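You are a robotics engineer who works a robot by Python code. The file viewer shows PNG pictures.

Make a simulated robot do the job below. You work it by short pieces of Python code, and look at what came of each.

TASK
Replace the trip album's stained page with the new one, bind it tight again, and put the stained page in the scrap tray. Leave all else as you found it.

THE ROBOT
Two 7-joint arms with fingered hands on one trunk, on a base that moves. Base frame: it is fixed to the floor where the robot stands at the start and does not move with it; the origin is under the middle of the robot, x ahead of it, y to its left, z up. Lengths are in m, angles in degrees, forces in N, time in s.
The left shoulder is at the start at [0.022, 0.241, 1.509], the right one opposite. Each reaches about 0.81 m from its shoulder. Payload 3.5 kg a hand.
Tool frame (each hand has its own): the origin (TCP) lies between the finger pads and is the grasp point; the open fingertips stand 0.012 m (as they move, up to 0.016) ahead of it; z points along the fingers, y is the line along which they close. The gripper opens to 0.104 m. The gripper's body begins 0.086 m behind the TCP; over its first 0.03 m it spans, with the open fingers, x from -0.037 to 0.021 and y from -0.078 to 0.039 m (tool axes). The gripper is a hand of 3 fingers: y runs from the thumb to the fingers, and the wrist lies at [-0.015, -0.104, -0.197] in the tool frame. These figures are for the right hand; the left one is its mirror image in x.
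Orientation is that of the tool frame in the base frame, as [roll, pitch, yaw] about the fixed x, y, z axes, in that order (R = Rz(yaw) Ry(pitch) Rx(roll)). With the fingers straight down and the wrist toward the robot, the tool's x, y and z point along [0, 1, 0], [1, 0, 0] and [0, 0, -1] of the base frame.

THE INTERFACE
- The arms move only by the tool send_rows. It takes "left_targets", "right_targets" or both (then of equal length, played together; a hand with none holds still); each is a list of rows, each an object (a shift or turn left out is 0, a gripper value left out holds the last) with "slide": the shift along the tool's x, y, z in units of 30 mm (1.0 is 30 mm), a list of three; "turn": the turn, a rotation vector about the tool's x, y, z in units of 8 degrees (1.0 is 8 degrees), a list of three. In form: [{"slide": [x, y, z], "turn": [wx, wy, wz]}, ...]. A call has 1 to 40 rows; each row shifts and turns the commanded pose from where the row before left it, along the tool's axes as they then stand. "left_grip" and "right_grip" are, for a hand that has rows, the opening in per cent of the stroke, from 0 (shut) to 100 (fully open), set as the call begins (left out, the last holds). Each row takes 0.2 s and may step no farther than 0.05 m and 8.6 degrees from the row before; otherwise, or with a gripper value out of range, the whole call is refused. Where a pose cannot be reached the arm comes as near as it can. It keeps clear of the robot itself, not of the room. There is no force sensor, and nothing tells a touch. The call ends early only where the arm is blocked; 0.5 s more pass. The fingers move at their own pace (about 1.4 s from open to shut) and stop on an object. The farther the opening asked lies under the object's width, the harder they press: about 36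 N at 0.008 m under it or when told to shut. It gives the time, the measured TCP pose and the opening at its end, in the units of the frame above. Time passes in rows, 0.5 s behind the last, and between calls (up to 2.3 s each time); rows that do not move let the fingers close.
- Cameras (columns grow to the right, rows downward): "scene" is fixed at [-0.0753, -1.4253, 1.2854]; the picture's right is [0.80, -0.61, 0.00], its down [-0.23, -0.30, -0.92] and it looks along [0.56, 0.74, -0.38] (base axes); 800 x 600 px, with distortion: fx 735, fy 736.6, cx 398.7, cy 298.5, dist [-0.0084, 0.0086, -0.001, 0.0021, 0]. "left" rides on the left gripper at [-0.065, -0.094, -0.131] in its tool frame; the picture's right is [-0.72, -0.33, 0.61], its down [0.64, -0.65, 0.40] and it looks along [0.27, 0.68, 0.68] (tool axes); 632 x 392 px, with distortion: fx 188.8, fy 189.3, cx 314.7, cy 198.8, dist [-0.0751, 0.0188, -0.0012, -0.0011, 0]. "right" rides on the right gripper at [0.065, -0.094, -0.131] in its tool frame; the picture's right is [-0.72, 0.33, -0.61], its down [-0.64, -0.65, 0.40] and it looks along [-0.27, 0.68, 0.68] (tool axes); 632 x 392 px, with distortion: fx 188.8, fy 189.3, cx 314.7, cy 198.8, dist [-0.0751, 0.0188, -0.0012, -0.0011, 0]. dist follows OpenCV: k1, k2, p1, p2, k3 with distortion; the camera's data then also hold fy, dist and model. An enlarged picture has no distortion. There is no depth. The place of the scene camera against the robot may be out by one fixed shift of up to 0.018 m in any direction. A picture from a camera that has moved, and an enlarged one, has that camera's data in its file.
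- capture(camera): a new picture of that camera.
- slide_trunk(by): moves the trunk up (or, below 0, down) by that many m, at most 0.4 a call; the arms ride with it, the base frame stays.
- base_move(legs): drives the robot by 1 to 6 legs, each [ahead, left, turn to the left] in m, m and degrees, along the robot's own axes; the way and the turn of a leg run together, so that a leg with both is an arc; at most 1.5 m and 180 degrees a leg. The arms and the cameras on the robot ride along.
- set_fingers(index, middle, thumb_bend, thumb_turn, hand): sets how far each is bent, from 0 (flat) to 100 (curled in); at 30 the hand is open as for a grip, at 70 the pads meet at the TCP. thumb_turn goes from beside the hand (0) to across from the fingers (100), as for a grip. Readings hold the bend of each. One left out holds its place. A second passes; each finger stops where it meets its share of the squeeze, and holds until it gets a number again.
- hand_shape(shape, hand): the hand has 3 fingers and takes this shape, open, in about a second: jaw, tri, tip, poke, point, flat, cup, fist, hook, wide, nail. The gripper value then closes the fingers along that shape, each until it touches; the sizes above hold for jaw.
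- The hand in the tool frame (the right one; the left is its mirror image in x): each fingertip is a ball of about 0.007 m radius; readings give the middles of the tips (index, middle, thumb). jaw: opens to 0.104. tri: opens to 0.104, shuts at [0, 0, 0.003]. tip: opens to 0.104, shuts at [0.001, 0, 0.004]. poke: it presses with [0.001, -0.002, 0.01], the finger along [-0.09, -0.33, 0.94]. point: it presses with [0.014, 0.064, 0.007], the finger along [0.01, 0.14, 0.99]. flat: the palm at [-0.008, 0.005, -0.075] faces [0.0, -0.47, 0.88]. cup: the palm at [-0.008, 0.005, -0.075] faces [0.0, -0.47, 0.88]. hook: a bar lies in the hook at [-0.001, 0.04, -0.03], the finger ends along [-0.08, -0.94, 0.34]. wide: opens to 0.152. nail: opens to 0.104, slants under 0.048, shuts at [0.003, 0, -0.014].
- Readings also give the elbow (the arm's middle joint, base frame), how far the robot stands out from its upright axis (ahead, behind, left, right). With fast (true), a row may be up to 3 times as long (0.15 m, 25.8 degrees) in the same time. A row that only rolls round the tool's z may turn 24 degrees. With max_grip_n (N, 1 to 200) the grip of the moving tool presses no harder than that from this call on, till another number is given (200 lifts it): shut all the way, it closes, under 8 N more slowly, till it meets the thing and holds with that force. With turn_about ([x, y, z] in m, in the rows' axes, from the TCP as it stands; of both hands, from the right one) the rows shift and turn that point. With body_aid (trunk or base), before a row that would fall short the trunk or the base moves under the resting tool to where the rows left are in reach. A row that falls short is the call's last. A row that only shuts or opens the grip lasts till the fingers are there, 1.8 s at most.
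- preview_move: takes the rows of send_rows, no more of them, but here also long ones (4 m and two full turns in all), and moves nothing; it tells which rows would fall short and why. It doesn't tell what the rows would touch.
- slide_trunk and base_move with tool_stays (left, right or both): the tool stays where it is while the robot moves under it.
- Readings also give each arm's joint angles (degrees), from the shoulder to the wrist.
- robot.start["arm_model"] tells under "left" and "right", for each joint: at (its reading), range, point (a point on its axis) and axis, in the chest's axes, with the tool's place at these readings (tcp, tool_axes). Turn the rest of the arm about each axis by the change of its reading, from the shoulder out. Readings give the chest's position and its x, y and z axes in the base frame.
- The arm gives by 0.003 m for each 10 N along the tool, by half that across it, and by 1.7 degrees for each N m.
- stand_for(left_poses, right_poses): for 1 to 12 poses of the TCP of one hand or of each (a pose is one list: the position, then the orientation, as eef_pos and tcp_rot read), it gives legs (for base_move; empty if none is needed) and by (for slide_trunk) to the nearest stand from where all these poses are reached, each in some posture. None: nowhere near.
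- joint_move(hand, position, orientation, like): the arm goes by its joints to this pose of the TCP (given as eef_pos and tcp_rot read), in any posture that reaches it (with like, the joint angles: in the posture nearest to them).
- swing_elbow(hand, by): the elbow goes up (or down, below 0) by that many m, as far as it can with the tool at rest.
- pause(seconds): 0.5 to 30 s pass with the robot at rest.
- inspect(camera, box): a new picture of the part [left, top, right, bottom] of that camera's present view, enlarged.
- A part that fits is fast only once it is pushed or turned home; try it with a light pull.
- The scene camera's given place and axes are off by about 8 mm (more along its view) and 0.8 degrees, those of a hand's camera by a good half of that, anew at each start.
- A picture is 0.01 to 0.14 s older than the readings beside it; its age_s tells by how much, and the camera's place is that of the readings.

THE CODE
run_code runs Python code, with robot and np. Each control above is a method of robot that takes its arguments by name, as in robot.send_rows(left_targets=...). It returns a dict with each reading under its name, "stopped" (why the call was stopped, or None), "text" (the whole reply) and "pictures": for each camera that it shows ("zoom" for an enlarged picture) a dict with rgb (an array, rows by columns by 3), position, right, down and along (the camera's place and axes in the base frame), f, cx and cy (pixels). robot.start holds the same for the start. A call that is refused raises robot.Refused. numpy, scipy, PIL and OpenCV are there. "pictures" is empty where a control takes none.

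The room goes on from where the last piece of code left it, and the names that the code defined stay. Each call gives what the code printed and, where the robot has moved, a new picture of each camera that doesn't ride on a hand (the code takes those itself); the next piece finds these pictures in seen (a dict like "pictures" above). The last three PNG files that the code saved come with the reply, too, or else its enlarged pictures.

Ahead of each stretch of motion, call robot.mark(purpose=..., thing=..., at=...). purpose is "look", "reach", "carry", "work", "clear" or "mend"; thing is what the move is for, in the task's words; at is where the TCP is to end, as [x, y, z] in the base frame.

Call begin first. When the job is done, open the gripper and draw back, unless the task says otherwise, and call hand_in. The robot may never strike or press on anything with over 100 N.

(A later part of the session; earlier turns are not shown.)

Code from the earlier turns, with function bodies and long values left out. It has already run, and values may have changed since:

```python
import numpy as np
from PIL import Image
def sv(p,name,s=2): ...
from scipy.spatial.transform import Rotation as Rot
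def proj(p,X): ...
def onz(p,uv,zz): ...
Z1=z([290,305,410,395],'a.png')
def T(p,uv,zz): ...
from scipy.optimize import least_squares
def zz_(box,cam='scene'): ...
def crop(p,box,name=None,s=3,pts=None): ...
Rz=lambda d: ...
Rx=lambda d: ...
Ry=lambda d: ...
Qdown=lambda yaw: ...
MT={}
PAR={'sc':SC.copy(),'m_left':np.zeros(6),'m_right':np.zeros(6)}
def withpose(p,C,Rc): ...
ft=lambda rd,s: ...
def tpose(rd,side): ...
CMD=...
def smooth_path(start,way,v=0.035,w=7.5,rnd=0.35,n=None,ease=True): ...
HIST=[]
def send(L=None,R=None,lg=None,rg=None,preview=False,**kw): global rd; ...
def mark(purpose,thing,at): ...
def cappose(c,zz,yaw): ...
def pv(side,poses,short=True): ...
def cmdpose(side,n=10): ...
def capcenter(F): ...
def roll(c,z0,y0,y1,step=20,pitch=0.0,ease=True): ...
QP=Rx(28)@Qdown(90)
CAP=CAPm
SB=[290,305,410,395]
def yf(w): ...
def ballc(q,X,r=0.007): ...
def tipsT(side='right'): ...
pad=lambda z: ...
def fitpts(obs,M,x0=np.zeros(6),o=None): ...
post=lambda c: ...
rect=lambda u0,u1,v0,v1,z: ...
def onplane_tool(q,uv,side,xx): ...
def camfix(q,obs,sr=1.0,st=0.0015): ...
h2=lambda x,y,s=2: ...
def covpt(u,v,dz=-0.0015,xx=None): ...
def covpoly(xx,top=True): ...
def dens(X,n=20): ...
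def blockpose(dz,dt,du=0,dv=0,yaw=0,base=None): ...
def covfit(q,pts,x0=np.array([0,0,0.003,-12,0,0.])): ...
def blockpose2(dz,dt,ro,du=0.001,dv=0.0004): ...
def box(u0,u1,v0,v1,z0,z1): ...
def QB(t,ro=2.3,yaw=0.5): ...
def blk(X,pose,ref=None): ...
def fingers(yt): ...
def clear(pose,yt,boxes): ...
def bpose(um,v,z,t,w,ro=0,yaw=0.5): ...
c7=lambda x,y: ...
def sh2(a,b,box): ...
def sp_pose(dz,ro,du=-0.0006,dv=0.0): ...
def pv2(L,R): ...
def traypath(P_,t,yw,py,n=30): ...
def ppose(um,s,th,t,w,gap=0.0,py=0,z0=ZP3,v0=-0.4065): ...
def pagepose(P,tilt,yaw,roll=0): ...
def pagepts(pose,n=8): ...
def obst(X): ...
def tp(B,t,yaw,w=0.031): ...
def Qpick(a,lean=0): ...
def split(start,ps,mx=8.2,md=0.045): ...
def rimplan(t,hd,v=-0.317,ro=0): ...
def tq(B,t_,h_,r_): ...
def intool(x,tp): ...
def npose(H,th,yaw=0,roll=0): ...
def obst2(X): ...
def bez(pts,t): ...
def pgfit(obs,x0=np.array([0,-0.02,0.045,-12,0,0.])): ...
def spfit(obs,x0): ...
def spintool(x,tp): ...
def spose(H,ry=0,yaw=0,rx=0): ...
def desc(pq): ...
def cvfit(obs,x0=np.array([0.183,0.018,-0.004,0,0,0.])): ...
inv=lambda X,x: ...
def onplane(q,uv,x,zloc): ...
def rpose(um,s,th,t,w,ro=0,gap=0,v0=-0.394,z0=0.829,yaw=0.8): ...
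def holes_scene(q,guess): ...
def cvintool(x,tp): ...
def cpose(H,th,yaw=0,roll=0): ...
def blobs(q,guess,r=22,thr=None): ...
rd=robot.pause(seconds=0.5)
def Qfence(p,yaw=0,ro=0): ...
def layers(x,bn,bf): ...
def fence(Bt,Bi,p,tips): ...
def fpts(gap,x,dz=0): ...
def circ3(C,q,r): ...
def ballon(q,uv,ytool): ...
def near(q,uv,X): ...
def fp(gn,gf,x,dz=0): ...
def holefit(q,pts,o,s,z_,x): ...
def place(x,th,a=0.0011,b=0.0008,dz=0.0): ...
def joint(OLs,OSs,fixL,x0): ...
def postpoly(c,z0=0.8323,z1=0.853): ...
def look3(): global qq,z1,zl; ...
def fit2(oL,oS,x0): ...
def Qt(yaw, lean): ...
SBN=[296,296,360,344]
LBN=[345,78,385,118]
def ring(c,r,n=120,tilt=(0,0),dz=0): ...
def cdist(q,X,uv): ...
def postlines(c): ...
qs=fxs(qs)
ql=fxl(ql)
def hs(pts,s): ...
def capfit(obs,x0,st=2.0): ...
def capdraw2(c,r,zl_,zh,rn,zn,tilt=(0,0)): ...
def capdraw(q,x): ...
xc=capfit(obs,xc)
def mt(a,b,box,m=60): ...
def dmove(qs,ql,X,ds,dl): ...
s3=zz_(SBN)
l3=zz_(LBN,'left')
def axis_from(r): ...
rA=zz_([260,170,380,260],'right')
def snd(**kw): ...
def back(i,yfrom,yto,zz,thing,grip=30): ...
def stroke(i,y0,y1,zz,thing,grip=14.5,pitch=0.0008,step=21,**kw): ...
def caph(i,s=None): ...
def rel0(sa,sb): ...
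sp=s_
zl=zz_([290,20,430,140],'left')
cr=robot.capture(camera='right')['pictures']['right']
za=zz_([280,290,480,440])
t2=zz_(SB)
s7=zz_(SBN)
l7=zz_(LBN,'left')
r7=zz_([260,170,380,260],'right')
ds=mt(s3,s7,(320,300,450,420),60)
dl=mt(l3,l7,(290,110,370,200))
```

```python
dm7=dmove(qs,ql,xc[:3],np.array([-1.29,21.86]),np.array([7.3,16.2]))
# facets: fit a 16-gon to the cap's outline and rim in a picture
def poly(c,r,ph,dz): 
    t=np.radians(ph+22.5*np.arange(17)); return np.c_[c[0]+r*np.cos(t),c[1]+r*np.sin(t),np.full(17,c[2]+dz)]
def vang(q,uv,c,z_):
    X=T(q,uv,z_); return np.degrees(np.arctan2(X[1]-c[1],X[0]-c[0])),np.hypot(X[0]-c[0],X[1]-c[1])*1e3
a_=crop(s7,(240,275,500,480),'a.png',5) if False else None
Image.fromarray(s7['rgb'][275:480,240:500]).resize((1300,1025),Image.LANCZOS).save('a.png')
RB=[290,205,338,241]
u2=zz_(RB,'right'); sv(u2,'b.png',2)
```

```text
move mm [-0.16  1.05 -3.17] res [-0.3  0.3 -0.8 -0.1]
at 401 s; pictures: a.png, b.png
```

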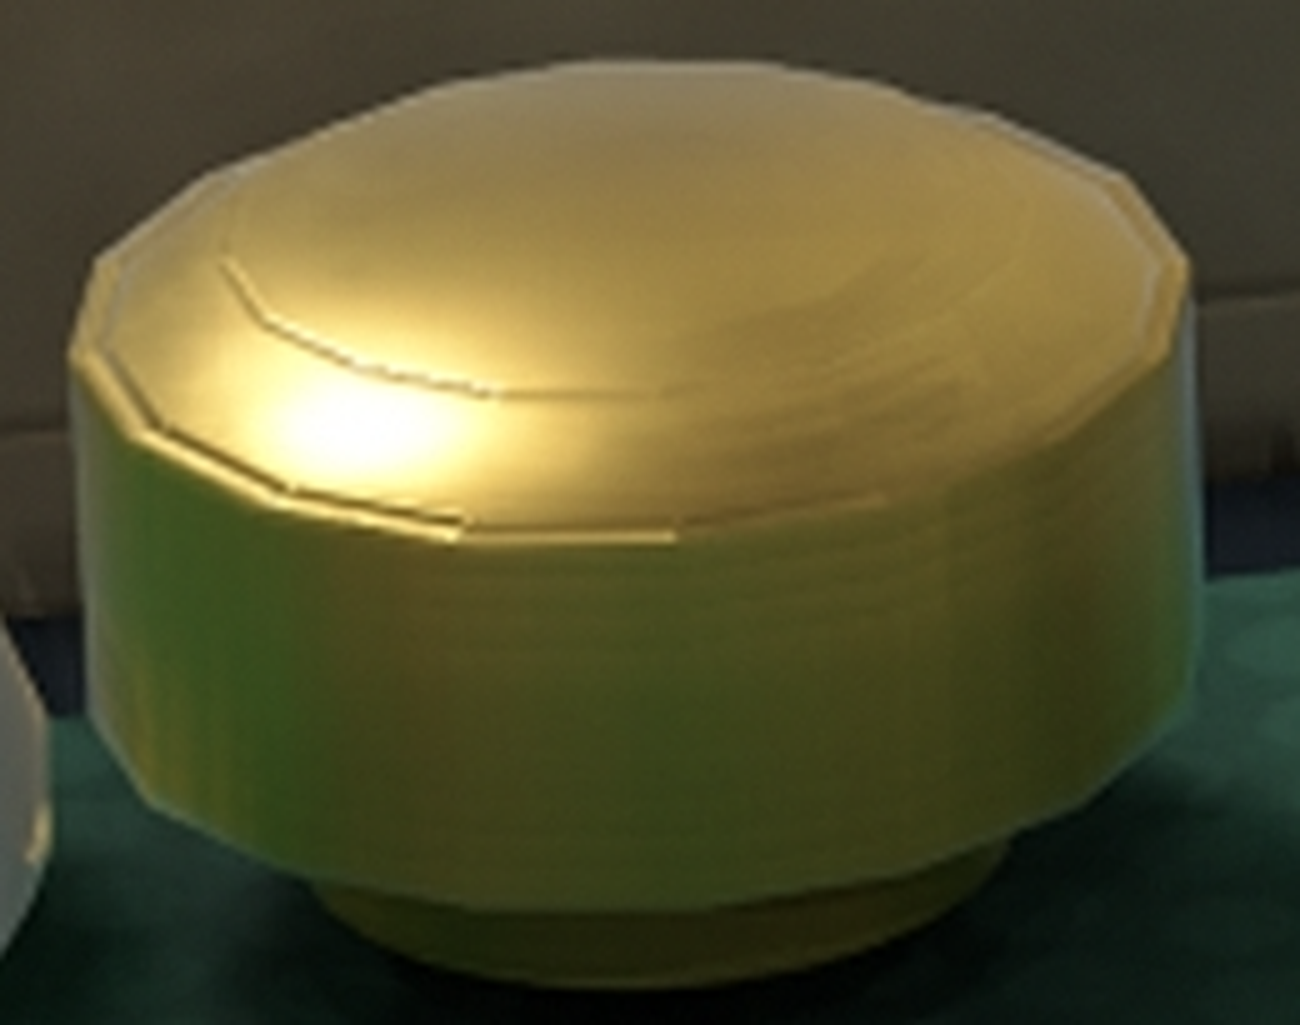

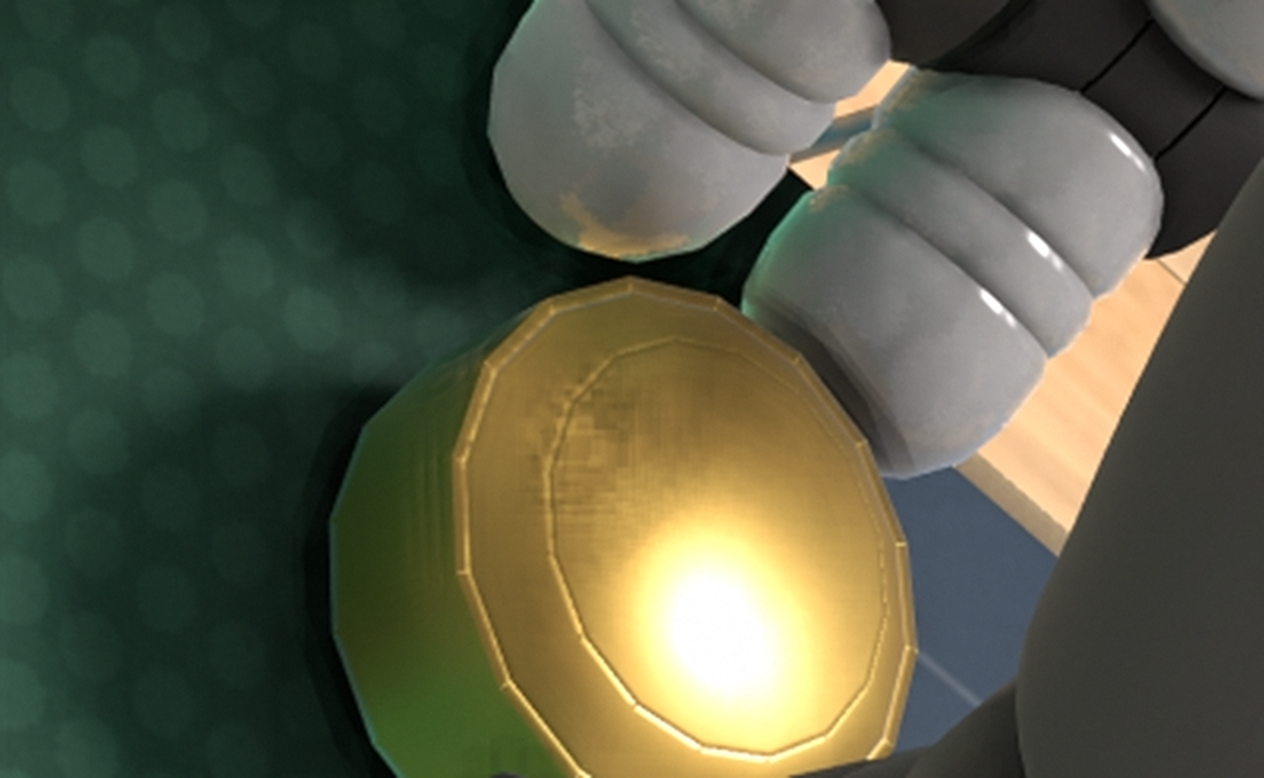

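```python
def toolcam(p,side='right'):
    m=PAR['m_'+side]; return withpose(p,MT[side][0]+m[:3],Rot.from_rotvec(m[3:]).as_matrix()@MT[side][1])
def vfit(p,uv,zz=None,R_=.0124):
    q=toolcam(p); uv=np.array(uv,float)
    def f_(x,ang): 
        X=np.c_[x[0]+R_*np.cos(ang+np.radians(x[3])),x[1]+R_*np.sin(ang+np.radians(x[3])),np.full(len(ang),x[2])]
        return np.r_[(proj(q,X)-uv).ravel(),(x[2]-(zz if zz is not None else 0))/(.0003 if zz is not None else .005)]
    z0=zz if zz is not None else -.001
    X=np.array([onz(q,u_,z0) for u_ in uv]); c=least_squares(lambda c:np.linalg.norm(X[:,:2]-c,axis=1)-R_,X[:,:2].mean(0)*0).x
    a=np.arctan2(X[:,1]-c[1],X[:,0]-c[0]); ph=np.angle(np.exp(16j*a).sum())/16; ang=np.round((a-ph)/np.radians(22.5))*np.radians(22.5)
    s=least_squares(f_,np.r_[c,z0,np.degrees(ph)],args=(ang,),x_scale=[1e-3]*3+[1]); print('cap in tool mm',(s.x[:3]*1e3).round(2),'phase %.1f'%s.x[3],'rms %.2f'%np.sqrt((s.fun[:-1]**2).mean())); return s.x
v2=vfit(u2,hs([(632,277),(548,298),(484,360),(453,457),(459,574),(503,686),(720,297),(802,357),(866,442),(906,544),(917,651),(890,755)],2))
print(QP)
QPL=Rx(-28)@Qdown(-90); print(QPL.round(2))
PL=np.array([0.690,-0.432,0.8545])
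way=[((0.655,-0.27,0.93),Rx(-15)@Qdown(-75)),((0.69,-0.405,0.885),QPL),(PL,QPL)]
pl=split(CMD['left'],smooth_path(CMD['left'],way,v=0.035,w=7.5)); print(len(pl),pv('left',pl))
for k in (10,11,12,17,18,21): 
    c_,r=HIST[k]; print(k,c_['right'][0],tpose(r,'right')[0],ft(r,'right').ravel())
```

```text
cap in tool mm [-3.07  0.19 -2.25] phase 4.5 rms 0.91
[[-1.      0.      0.    ]
 [ 0.      0.8829  0.4695]
 [ 0.      0.4695 -0.8829]]
[[ 1.    0.    0.  ]
 [ 0.   -0.88 -0.47]
 [-0.    0.47 -0.88]]
12 every row is in reach
10 [ 0.667 -0.492  0.889] [ 0.6674 -0.4916  0.8895] [ 0.0056  0.0257  0.0038 -0.0109  0.0259  0.0045 -0.0004 -0.0267  0.0031]
11 [ 0.667 -0.492  0.854] [ 0.6672 -0.494   0.8555] [ 0.0074  0.0045  0.0049 -0.0102  0.0027  0.0022 -0.0001 -0.0009  0.0009]
12 [ 0.667 -0.492  0.852] [ 0.6667 -0.4941  0.8553] [ 0.0074  0.0045  0.0049 -0.0102  0.0027  0.0022 -0.0011  0.0002  0.0005]
17 [ 0.667 -0.492  0.849] [ 0.6681 -0.4937  0.8542] [ 0.0065  0.0038  0.0052 -0.0114  0.0033  0.0016 -0.0007  0.0014  0.0001]
18 [ 0.667 -0.492  0.846] [ 0.6686 -0.4942  0.8539] [ 0.0065  0.0052  0.0053 -0.0113  0.0041  0.0016  0.0002  0.0023  0.0009]
21 [ 0.667 -0.492  0.85 ] [ 0.6671 -0.4915  0.8531] [ 0.007   0.0035  0.0053 -0.0107  0.0034  0.0023 -0.0009  0.0025  0.0002]
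at 401 s; pictures: scene
```

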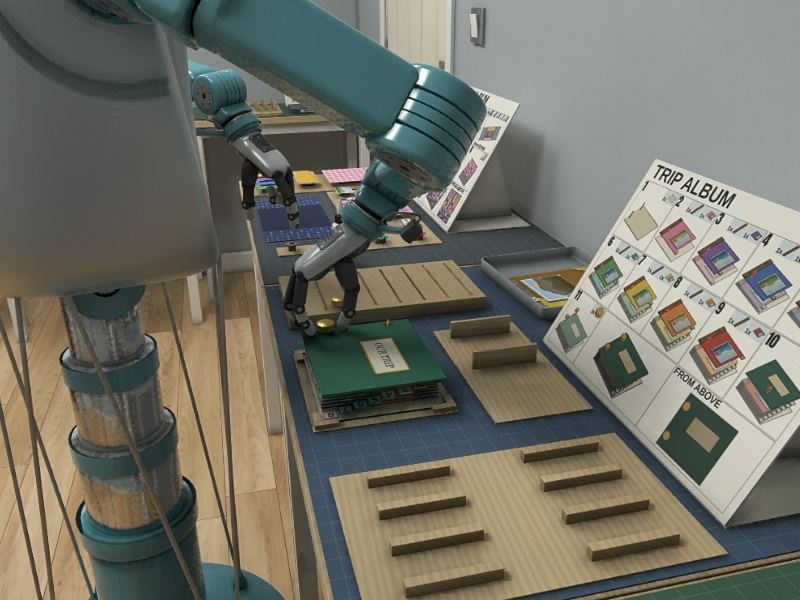

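```python
from scipy.spatial import cKDTree
def handpts(side,shut=False):
    pts=[]
    def box(a,b,d=.004):
        g=[np.linspace(a[i],b[i],max(2,int(abs(b[i]-a[i])/d)+1)) for i in range(3)]; G_=np.stack(np.meshgrid(*g),-1).reshape(-1,3)
        pts.append(G_[(np.isclose(G_,a)|np.isclose(G_,b)).any(1)])
    def sph(c,r,n=400):
        k=np.arange(n)+.5; ph=np.arccos(1-2*k/n); th=np.pi*(1+5**.5)*k; pts.append(np.array(c)+r*np.c_[np.sin(ph)*np.cos(th),np.sin(ph)*np.sin(th),np.cos(ph)])
    o=0 if shut else .016
    box([-.019,o,-.012],[.014,o+.022,.011]); box([-.024,o,-.086],[.020,.045+o*.7,-.012])
    box([-.009,-o-.02,-.012],[.009,-o,.011]); box([-.014,-.052,-.1],[.016,-o,-.012])
    box([-.037,-.078,-.116],[.021,.039,-.086])
    for t in np.linspace(0,1,5): sph(np.array([-.008,-.03,-.125])*(1-t)+np.array([-.015,-.104,-.197])*t,.038+.014*t)
    sph([.065,-.094,-.131],.028)
    X=np.concatenate(pts)
    if side=='left': X[:,0]*=-1
    return X
HR=handpts('right'); HL=handpts('left',True)
def hh(L,R): return cKDTree(HR@R[1].T+R[0]).query(HL@L[1].T+L[0])[0].min()*1e3
for yl,ln,sd in [(-90,28,0),(-90,28,18),(-105,28,15),(-110,35,10),(-110,35,20),(-120,35,0),(-120,40,10)]:
    QL=Rz(yl+90)@Ry(sd)@Rx(-ln)@Qdown(-90); Lp=(np.array([0.684,-0.424,0.853]),QL)
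    way=[((0.66,-0.27,0.93),Rx(-15)@Qdown(-75)),(Lp[0]+[.004,.015,.035],QL),Lp]
    pl=split(CMD['left'],smooth_path(CMD['left'],way,v=0.035,w=7.5))
    print(yl,ln,sd,[round(hh(Lp,cappose(CAP[0],.857,y))) for y in (130,110,90,70,50,30)],'wrist',(Lp[0]+QL@[.015,-.104,-.197]).round(3),pv('left',pl)[:90])
```

```text
-90 28 0 [1, 3, 8, 0, 1, 0] wrist [ 0.699 -0.24   0.978] every row is in reach
-90 28 18 [10, 26, 28, 12, 1, 0] wrist [ 0.737 -0.24   0.967] every row is in reach
-105 28 15 [3, 17, 29, 23, 7, 1] wrist [ 0.777 -0.258  0.97 ] left hand would fall short: row 10, 11, 12 (row 10: the arm is stretched; short by 0.004 m
-110 35 10 [2, 16, 25, 22, 9, 1] wrist [ 0.782 -0.249  0.951] left hand would fall short: row 11, 12, 13 (row 11: the arm is stretched; short by 0.015 m
-110 35 20 [5, 21, 32, 25, 11, 1] wrist [ 0.798 -0.254  0.943] left hand would fall short: row 11, 12, 13 (row 11: the arm is stretched; short by 0.025 m
-120 35 0 [1, 10, 15, 9, 2, 0] wrist [ 0.796 -0.26   0.955] left hand would fall short: row 12, 13, 14 (row 12: the arm is stretched; short by 0.021 m
-120 40 10 [3, 17, 27, 24, 13, 1] wrist [ 0.813 -0.26   0.933] left hand would fall short: row 11, 12, 13, 14 (row 11: the arm is stretched; short by 0.0
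at 401 s; pictures: scene
```

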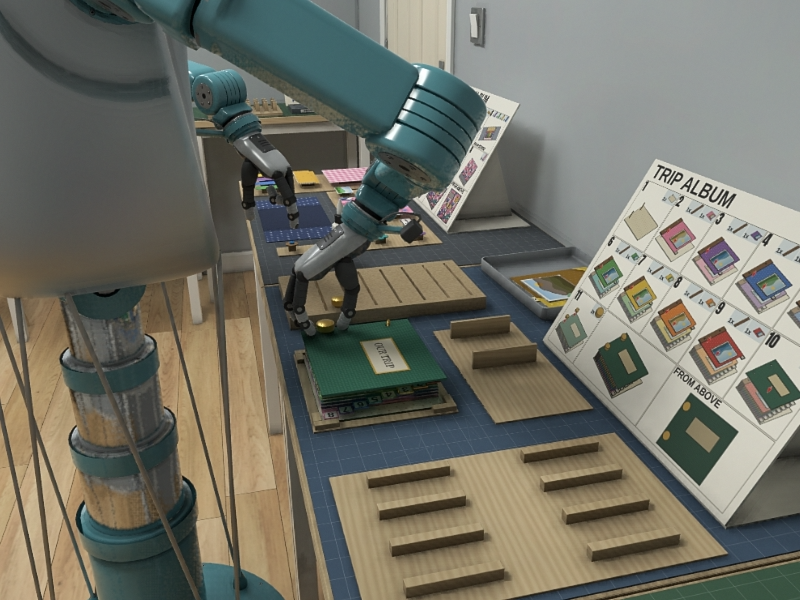

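```python
QL=Ry(18)@Rx(-28)@Qdown(-90); PL=np.array([0.684,-0.424,0.8505])
CAP[0]=np.array([0.6208,-0.4163]); OFF=np.array([-0.0005,0.0008,0.])
CMD['left']=cmdpose('left'); CMD['right']=cmdpose('right'); print(CMD['left'][0],CMD['right'][0])
way=[((0.66,-0.27,0.93),Rx(-15)@Qdown(-75)),(PL+[.004,.014,.036],QL),(PL+[0,0,.008],QL)]
pl=split(CMD['left'],smooth_path(CMD['left'],way,v=0.035,w=7.5))+[(PL+[0,0,.003],QL),(PL,QL)]
pr=split(CMD['right'],smooth_path(CMD['right'],[cappose(CAP[0],0.8572,110)],w=8.3,ease=False))
n_=len(pl); print(n_,len(pr),[round(hh(pl[k],pr[min(k,len(pr)-1)])) for k in range(n_)]); print(pv2(pl,pr))
```

```text
[ 0.5752 -0.1351  0.9299] [ 0.6214 -0.4197  0.8575]
14 9 [184, 156, 126, 99, 74, 51, 33, 20, 17, 16, 19, 21, 23, 24]
every row is in reach
at 401 s; pictures: scene
```

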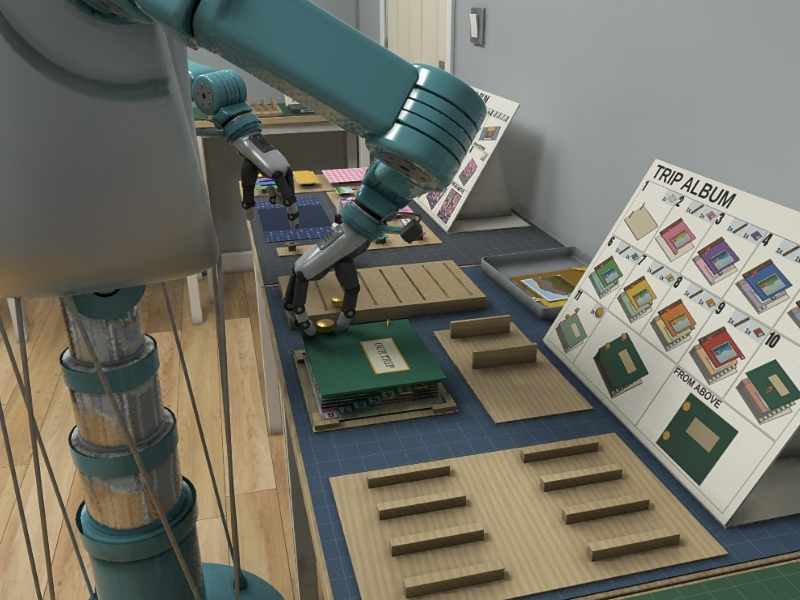

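```python
tg=cappose(CAP[0],0.8572,110); P0,Q0=CMD['right']
pr=[(P0+(tg[0]-P0)*f_,Qdown(180-70*f_)) for f_ in (.13,.38,.63,.87,1)]
mark('reach','near screw cap',tg[0]); snd(R=pr)
mark('reach','album cover',PL); rd=robot.hand_shape(shape='jaw',hand='left')
send(L=pl,lg=0,max_grip_n=40)
print(ft(rd,'left').ravel())
u3=zz_(RB,'right'); sv(u3,'b.png',2)
za=zz_([280,260,480,410]); sv(za,'a.png',1.5)
```

```text
right t 402.1 at [ 0.6225 -0.4169  0.857 ] err mm [ 1.9  0.4 -0.2] deg [ 0.2 -0.   0.1] w 0.03 q [44.0, 54.0, -87.8, 115.3, 68.6, -37.2, -36.7]
left t 406.4 at [ 0.6868 -0.4256  0.855 ] err mm [ 2.8 -1.6  4.5] deg [-0.4 -0.1  0.1] w 0.0518 q [48.6, -15.3, -74.4, 20.7, 123.2, -66.1, -94.5]
[-0.0063  0.055   0.0044  0.0105  0.0123  0.0041  0.0003 -0.0316  0.0028]
at 406 s; pictures: scene, b.png, a.png
```

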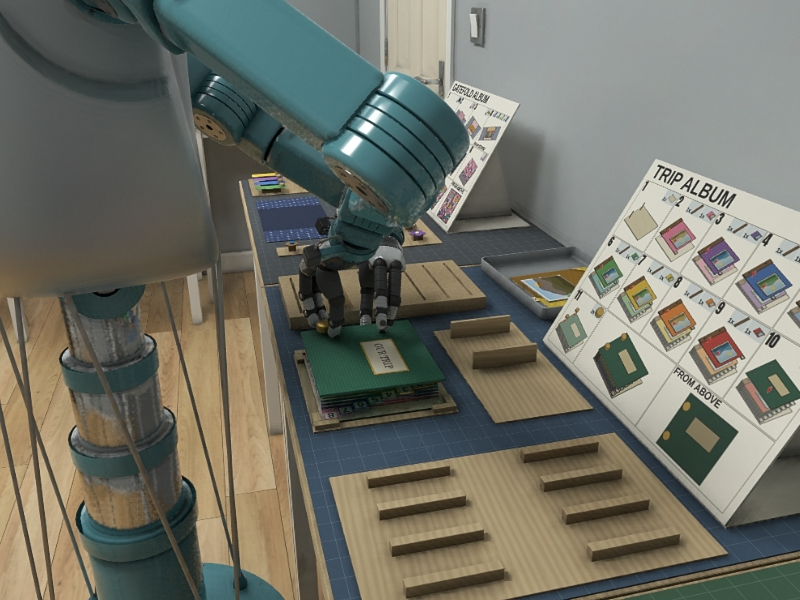

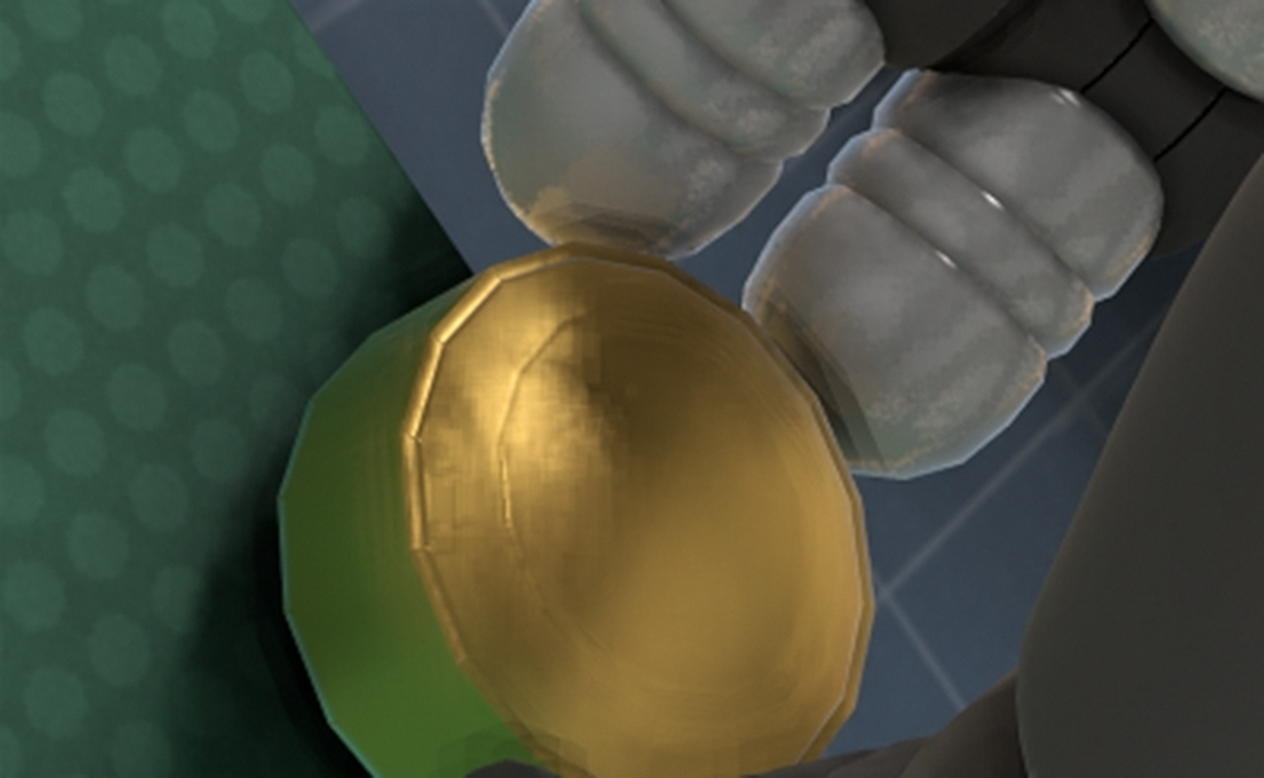

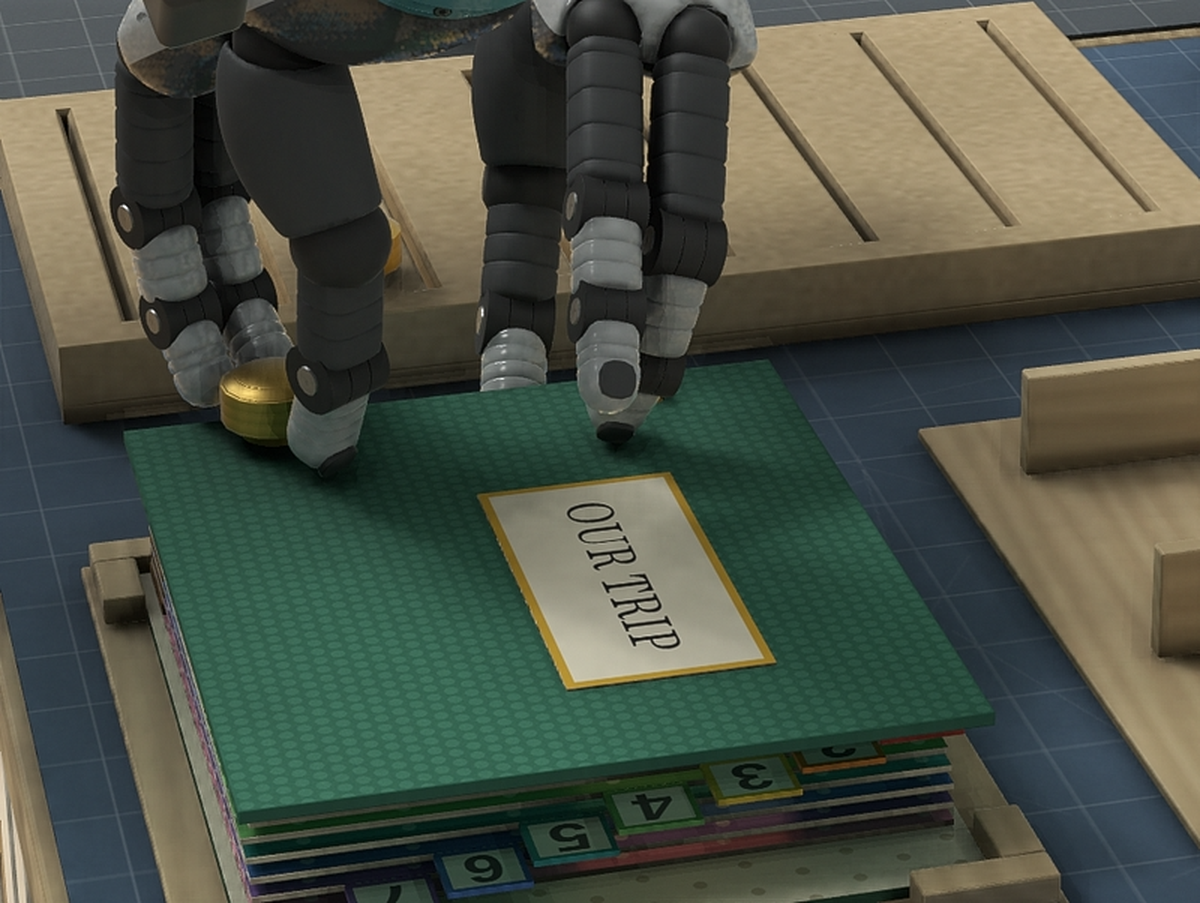

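```python
v3=vfit(u3,hs([(567,242),(487,268),(430,339),(402,438),(413,552),(458,664),(744,312),(815,391),(860,491),(874,606),(852,717)],2))
cl=robot.capture(camera='left')['pictures']['left']; sv(cl,'b.png',2)
zl=zz_([250,130,400,270],'left'); sv(zl,'c.png',1.6)
t3=zz_(SB); sv(t3,'a.png',1.5)
for nm,bx in (('backedge',(100,400,140,470)),('corner',(70,165,110,215)),('label',(462,232,520,280)),('label2',(550,440,600,475)),('cap',(185,130,225,190))):
    print(nm,mt(t2,t3,bx,m=14))
Pm,Qm=tpose(rd,'left'); print((ft(rd,'left')@Qm.T+Pm).round(4)); print(rd['text'][:900])
```

```text
cap in tool mm [-0.14 -0.44 -2.78] phase 1.2 rms 1.78
backedge [-0.1   0.39  0.92]
corner [-14.    14.     0.05]
label [-2.04  4.33  0.99]
label2 [-8.33  3.58  0.99]
cap [-0.55  1.95  0.97]
[[ 0.6876 -0.4761  0.8781]
 [ 0.6974 -0.4384  0.8539]
 [ 0.6817 -0.3992  0.8383]]
clock: 406.4
left_eef_pos: [0.4586, -0.6652, 0.855]
left_tcp_rot: [151.6, 17.9, -23.7]
left_width: 0.0518
left_shape: jaw
left_bend: [32.0, 66.0, 51.0, 100.0]
left_fingertips: [[-0.0063, 0.055, 0.0044], [0.0105, 0.0123, 0.0041], [0.0003, -0.0316, 0.0028]]
left_joint angles: [48.6, -15.3, -74.4, 20.7, 123.2, -66.1, -94.5]
left_elbow: [0.407, -0.3626, 1.124]
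right_eef_pos: [0.4011, -0.6313, 0.8564]
right_tcp_rot: [179.8, 0.1, 176.7]
right_width: 0.03
right_shape: jaw
right_bend: [59.0, 58.0, 58.0, 100.0]
right_fingertips: [[0.0068, 0.0216, 0.0041], [-0.0114, 0.022, 0.0036], [0.0006, -0.0224, 0.0023]]
right_joint angles: [44.0, 54.1, -87.8, 115.4, 68.7, -37.2, -37.0]
right_elbow: [0.2798, -0.9564, 1.1658]
left joints allow a turn about the tool's z of: [0.0, -40.0]
trunk travel left (down, up): [-0.413, 0.341]
robot x, y, heading: [0.1493, -0.4744, -5.0]
stands out: [0.487, 0.24, 0.306, 0.5
at 406 s; pictures: b.png, c.png, a.png
```

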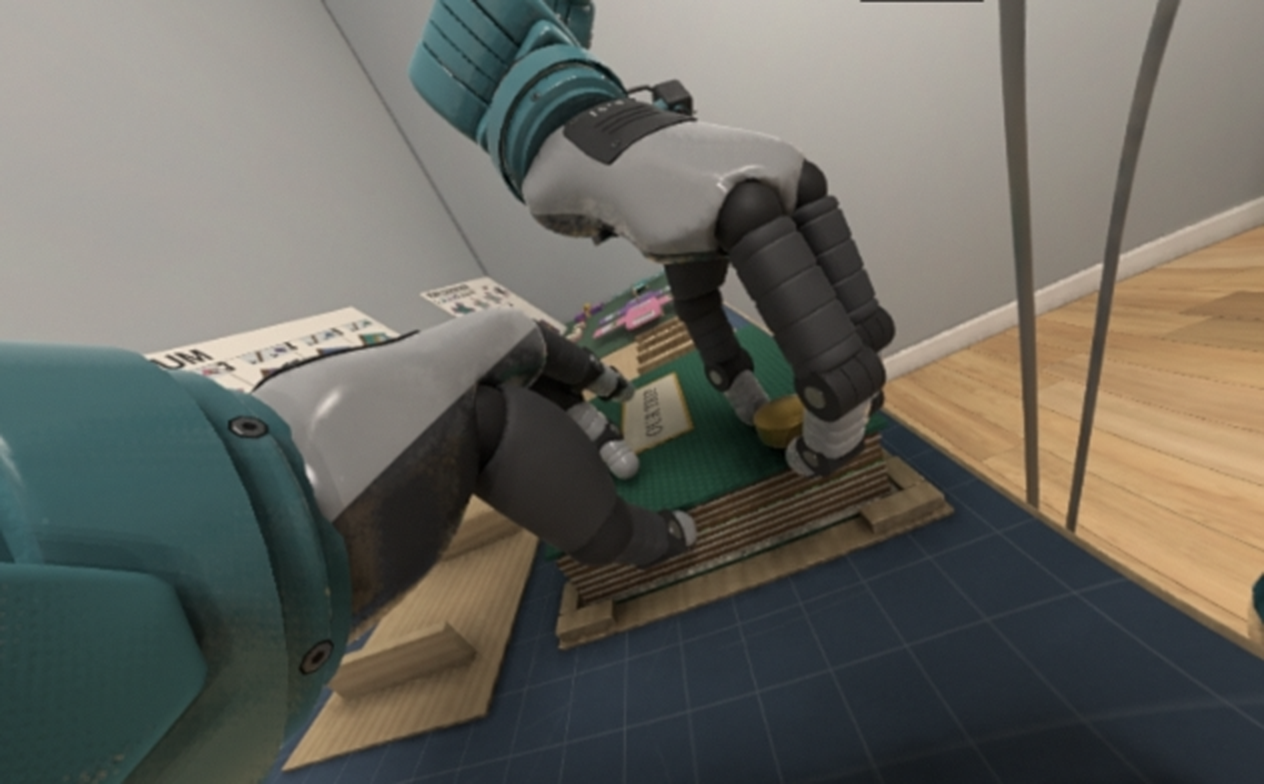

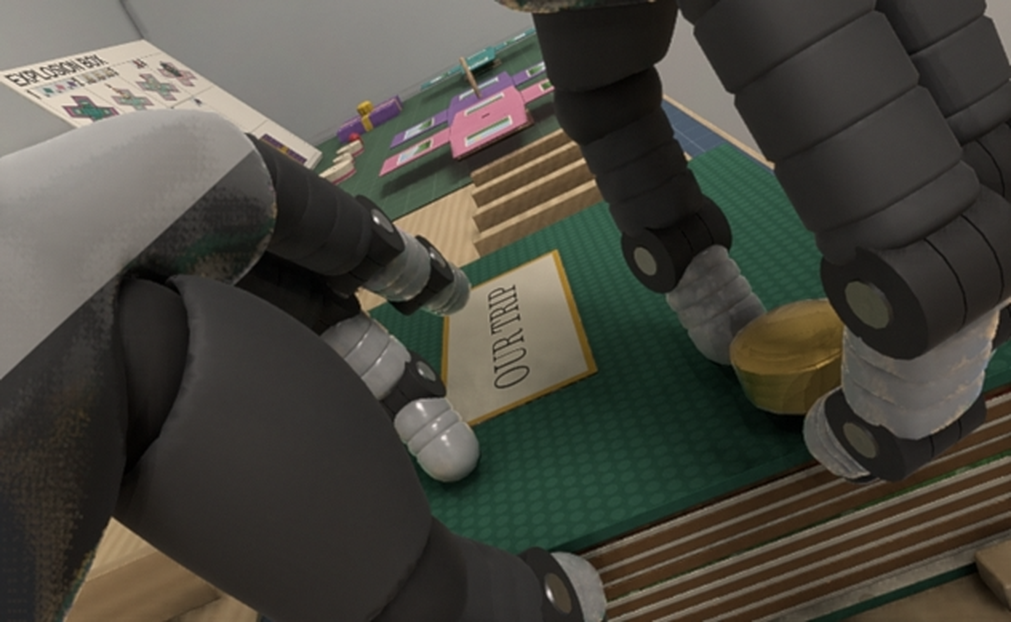

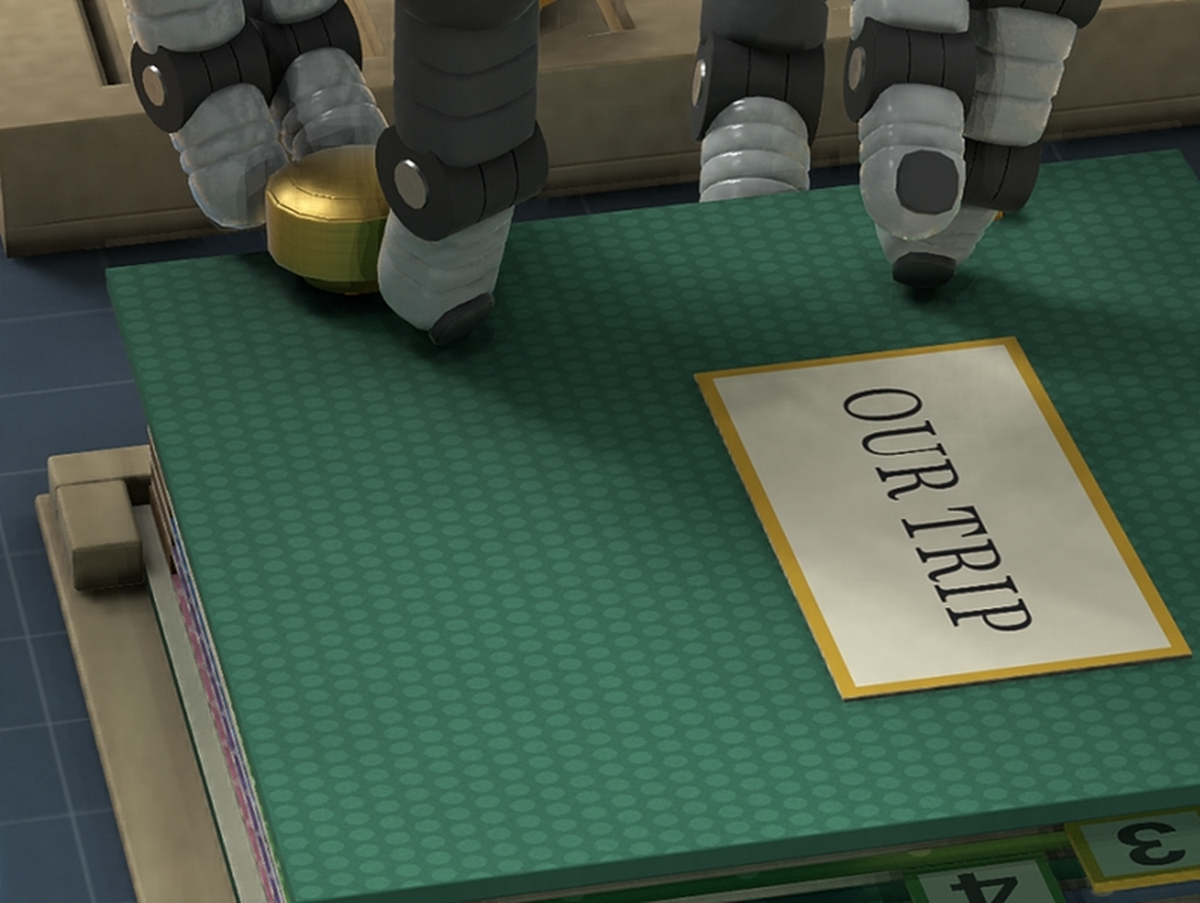

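```python
mark('work','near screw cap',cappose(CAP[0],.8572,90)[0])
snd(R=[CMD['right']]*3,rg=9,max_grip_n=60)
print(ft(rd,'right').ravel(),capcenter(ft(rd,'right')))
u4=zz_(RB,'right')
snd(R=roll(CAP[0],.8572,110,90,step=7))
print(ft(rd,'right').ravel(),capcenter(ft(rd,'right')))
u5=zz_(RB,'right'); sv(u4,'a.png',2); sv(u5,'b.png',2)
t4=zz_(SB); sv(t4,'c.png',1.2)
```

```text
right t 408.2 at [ 0.6204 -0.4187  0.8566] err mm [-0.2 -1.5 -0.6] deg [0.1 0.4 0.3] w 0.0135 q [44.1, 54.1, -87.8, 115.2, 69.6, -37.4, -37.4]
[ 0.0067  0.0152  0.0044 -0.0104  0.0132  0.003   0.     -0.0166  0.0024] [-0.0003  0.0007  0.009 ]
right t 409.9 at [ 0.6181 -0.4178  0.8557] err mm [-2.2 -0.7 -1.5] deg [0.2 0.2 0.1] w 0.014 q [31.7, 56.2, -78.8, 121.5, 41.6, -36.8, -3.5]
[ 0.0072  0.0146  0.0043 -0.0113  0.013   0.0039 -0.0029 -0.0151  0.0019] [-0.001   0.0015  0.0084]
at 412 s; pictures: scene, a.png, b.png, c.png
```

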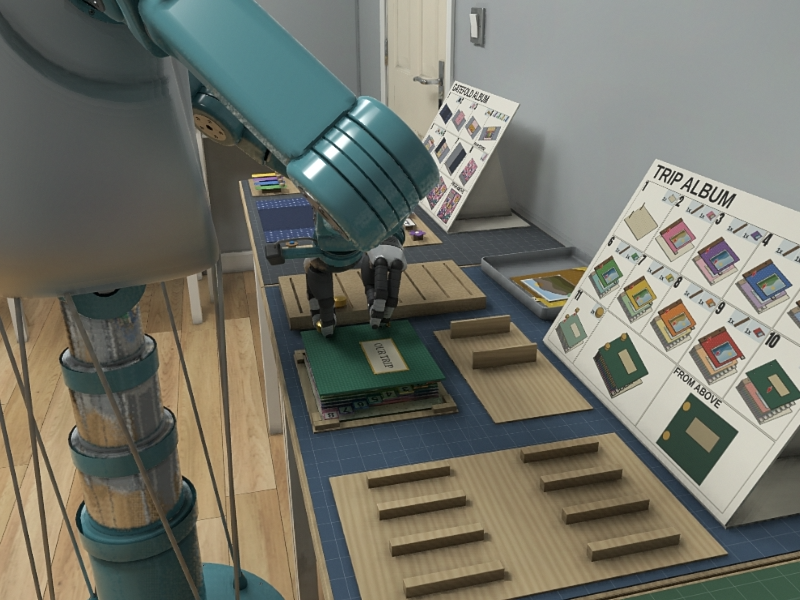

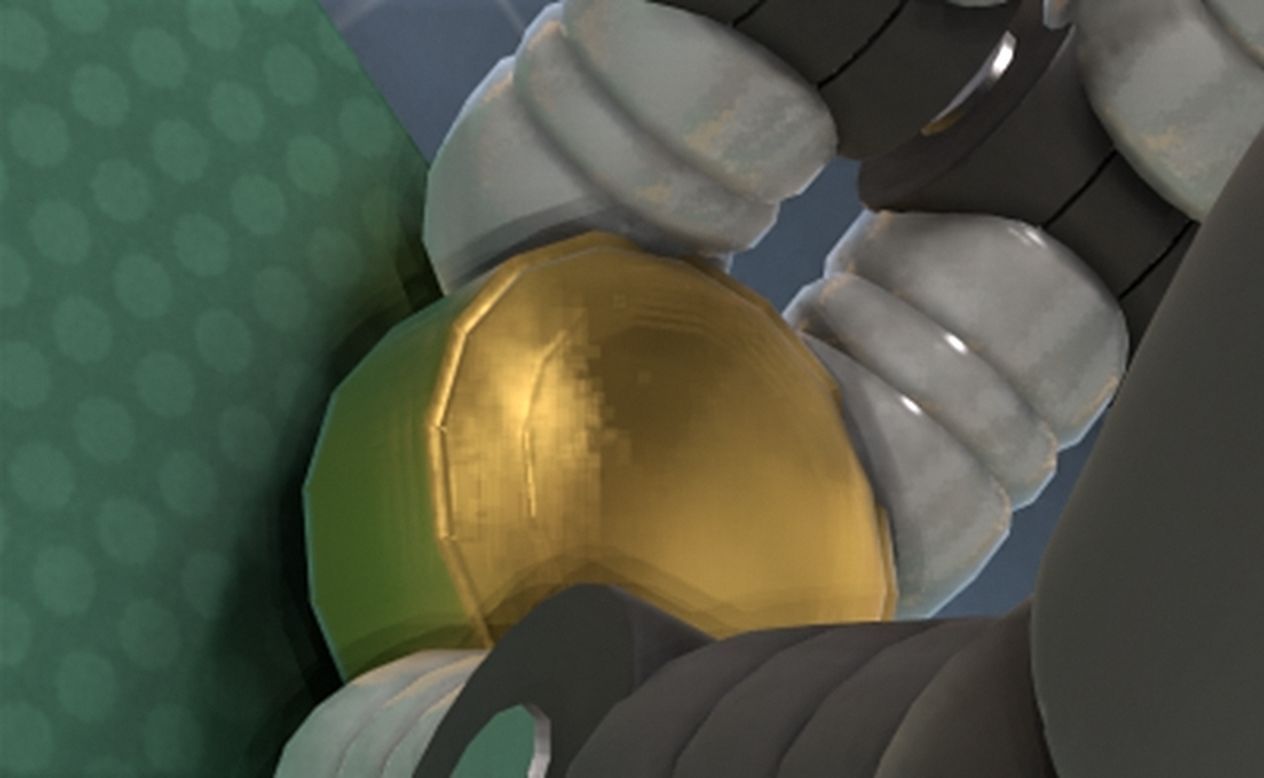

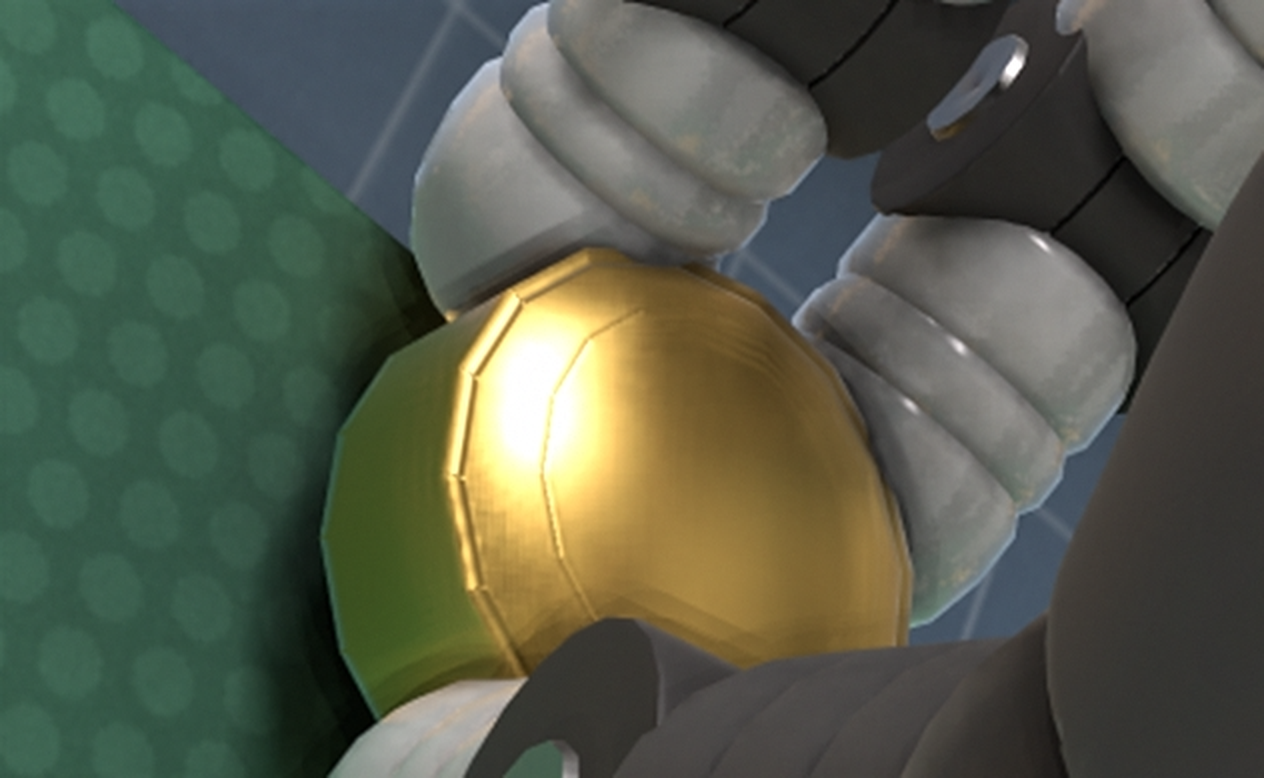

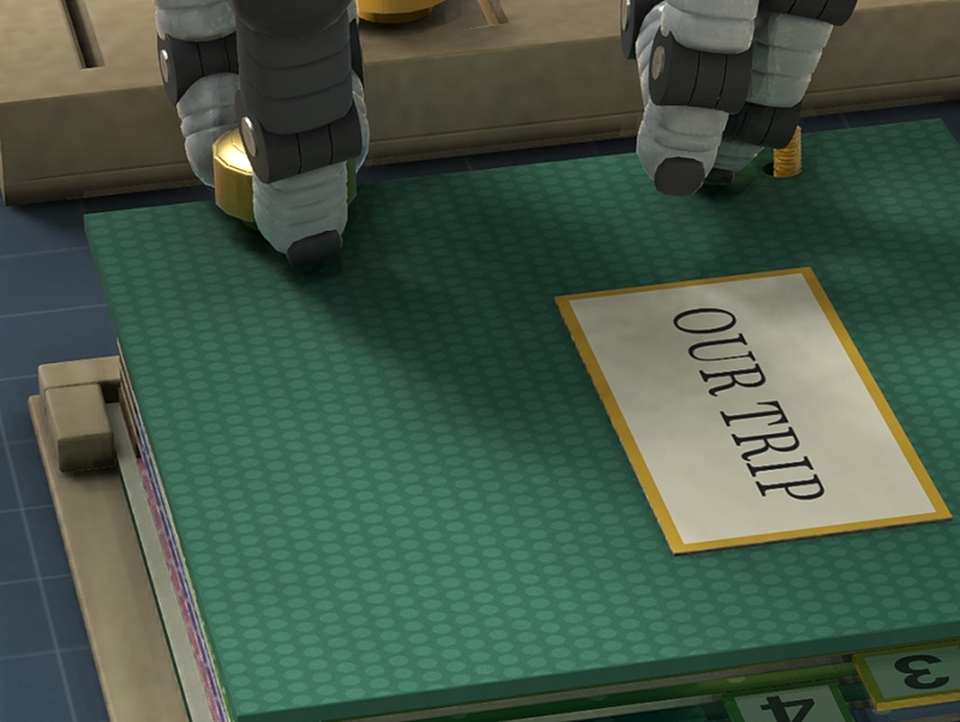

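```python
v4=vfit(u4,hs([(594,231),(511,257),(453,326),(427,427),(438,541),(770,301),(837,381)],2),zz=-.0025)
v5=vfit(u5,hs([(587,246),(511,288),(461,370),(445,476),(469,593),(766,296),(839,372),(913,575)],2),zz=-.0025)
for k in (-3,-2,-1):
    r=HIST[k][1]; Pm,Qm=tpose(r,'left'); print(r['clock'],Pm,r['left_width'],r['left_bend'],(ft(r,'left')@Qm.T+Pm).round(4).ravel())
cl=robot.capture(camera='left'); print({k:cl.get(k) for k in ('clock','left_bend','left_width','left_eef_pos')})
zl=zz_([250,130,400,270],'left'); sv(zl,'c.png',1.6)
```

```text
cap in tool mm [-0.97  0.95 -2.7 ] phase 0.9 rms 0.78
cap in tool mm [-1.97  0.79 -2.94] phase -5.6 rms 1.04
406.4 [ 0.6868 -0.4256  0.855 ] 0.0518 [32.0, 66.0, 51.0, 100.0] [ 0.6876 -0.4761  0.8781  0.6974 -0.4384  0.8539  0.6817 -0.3992  0.8383]
408.2 [ 0.6876 -0.4276  0.8552] 0.0095 [63.0, 76.0, 77.0, 100.0] [ 0.6841 -0.4452  0.8639  0.6961 -0.4193  0.8511  0.6876 -0.4352  0.8683]
409.9 [ 0.6873 -0.4282  0.855 ] 0.008 [63.0, 76.0, 80.0, 100.0] [ 0.6844 -0.4457  0.8646  0.6968 -0.4188  0.8511  0.6894 -0.4372  0.8697]
{'clock': None, 'left_bend': None, 'left_width': None, 'left_eef_pos': None}
at 414 s; pictures: c.png
```

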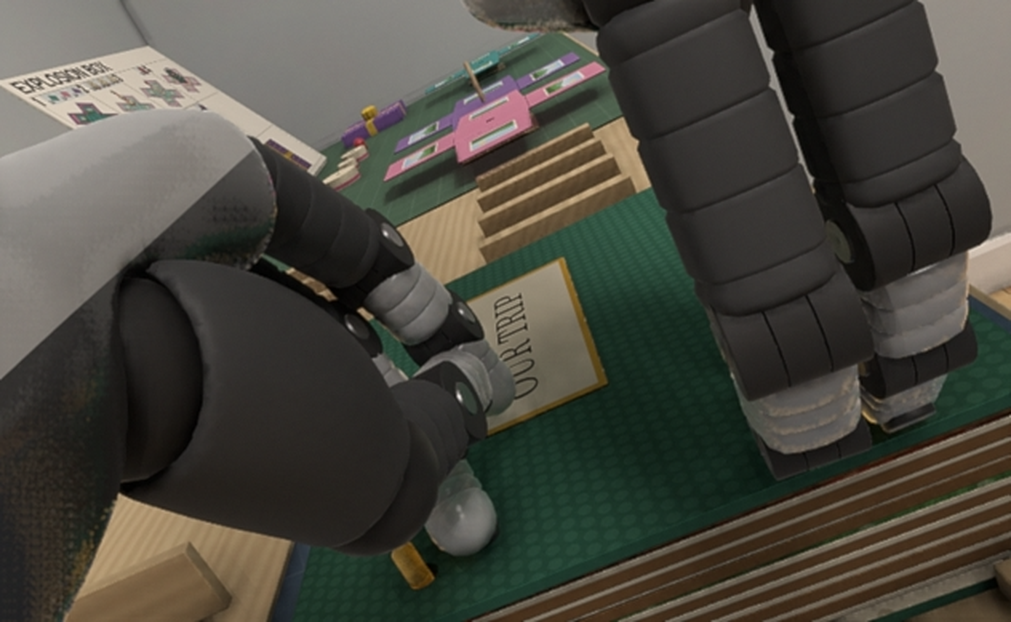

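```python
snd(R=roll(CAP[0],.8572,90,76,step=7))
print(ft(rd,'right').ravel(),capcenter(ft(rd,'right')),rd['left_bend'],tpose(rd,'left')[0])
u6=zz_(RB,'right'); sv(u6,'b.png',2)
```

```text
right t 416.9 at [ 0.6187 -0.4182  0.8576] err mm [-1.4 -1.2  0.4] deg [0.2 0.3 0.3] w 0.0125 q [21.0, 55.2, -70.4, 124.8, 24.8, -41.6, 16.2]
[ 0.0069  0.0139  0.0026 -0.0113  0.0124  0.0036 -0.0031 -0.0143  0.0031] [-0.0013  0.0016  0.0077] [63.0, 76.0, 82.0, 100.0] [ 0.6865 -0.4277  0.8556]
at 417 s; pictures: scene, b.png
```

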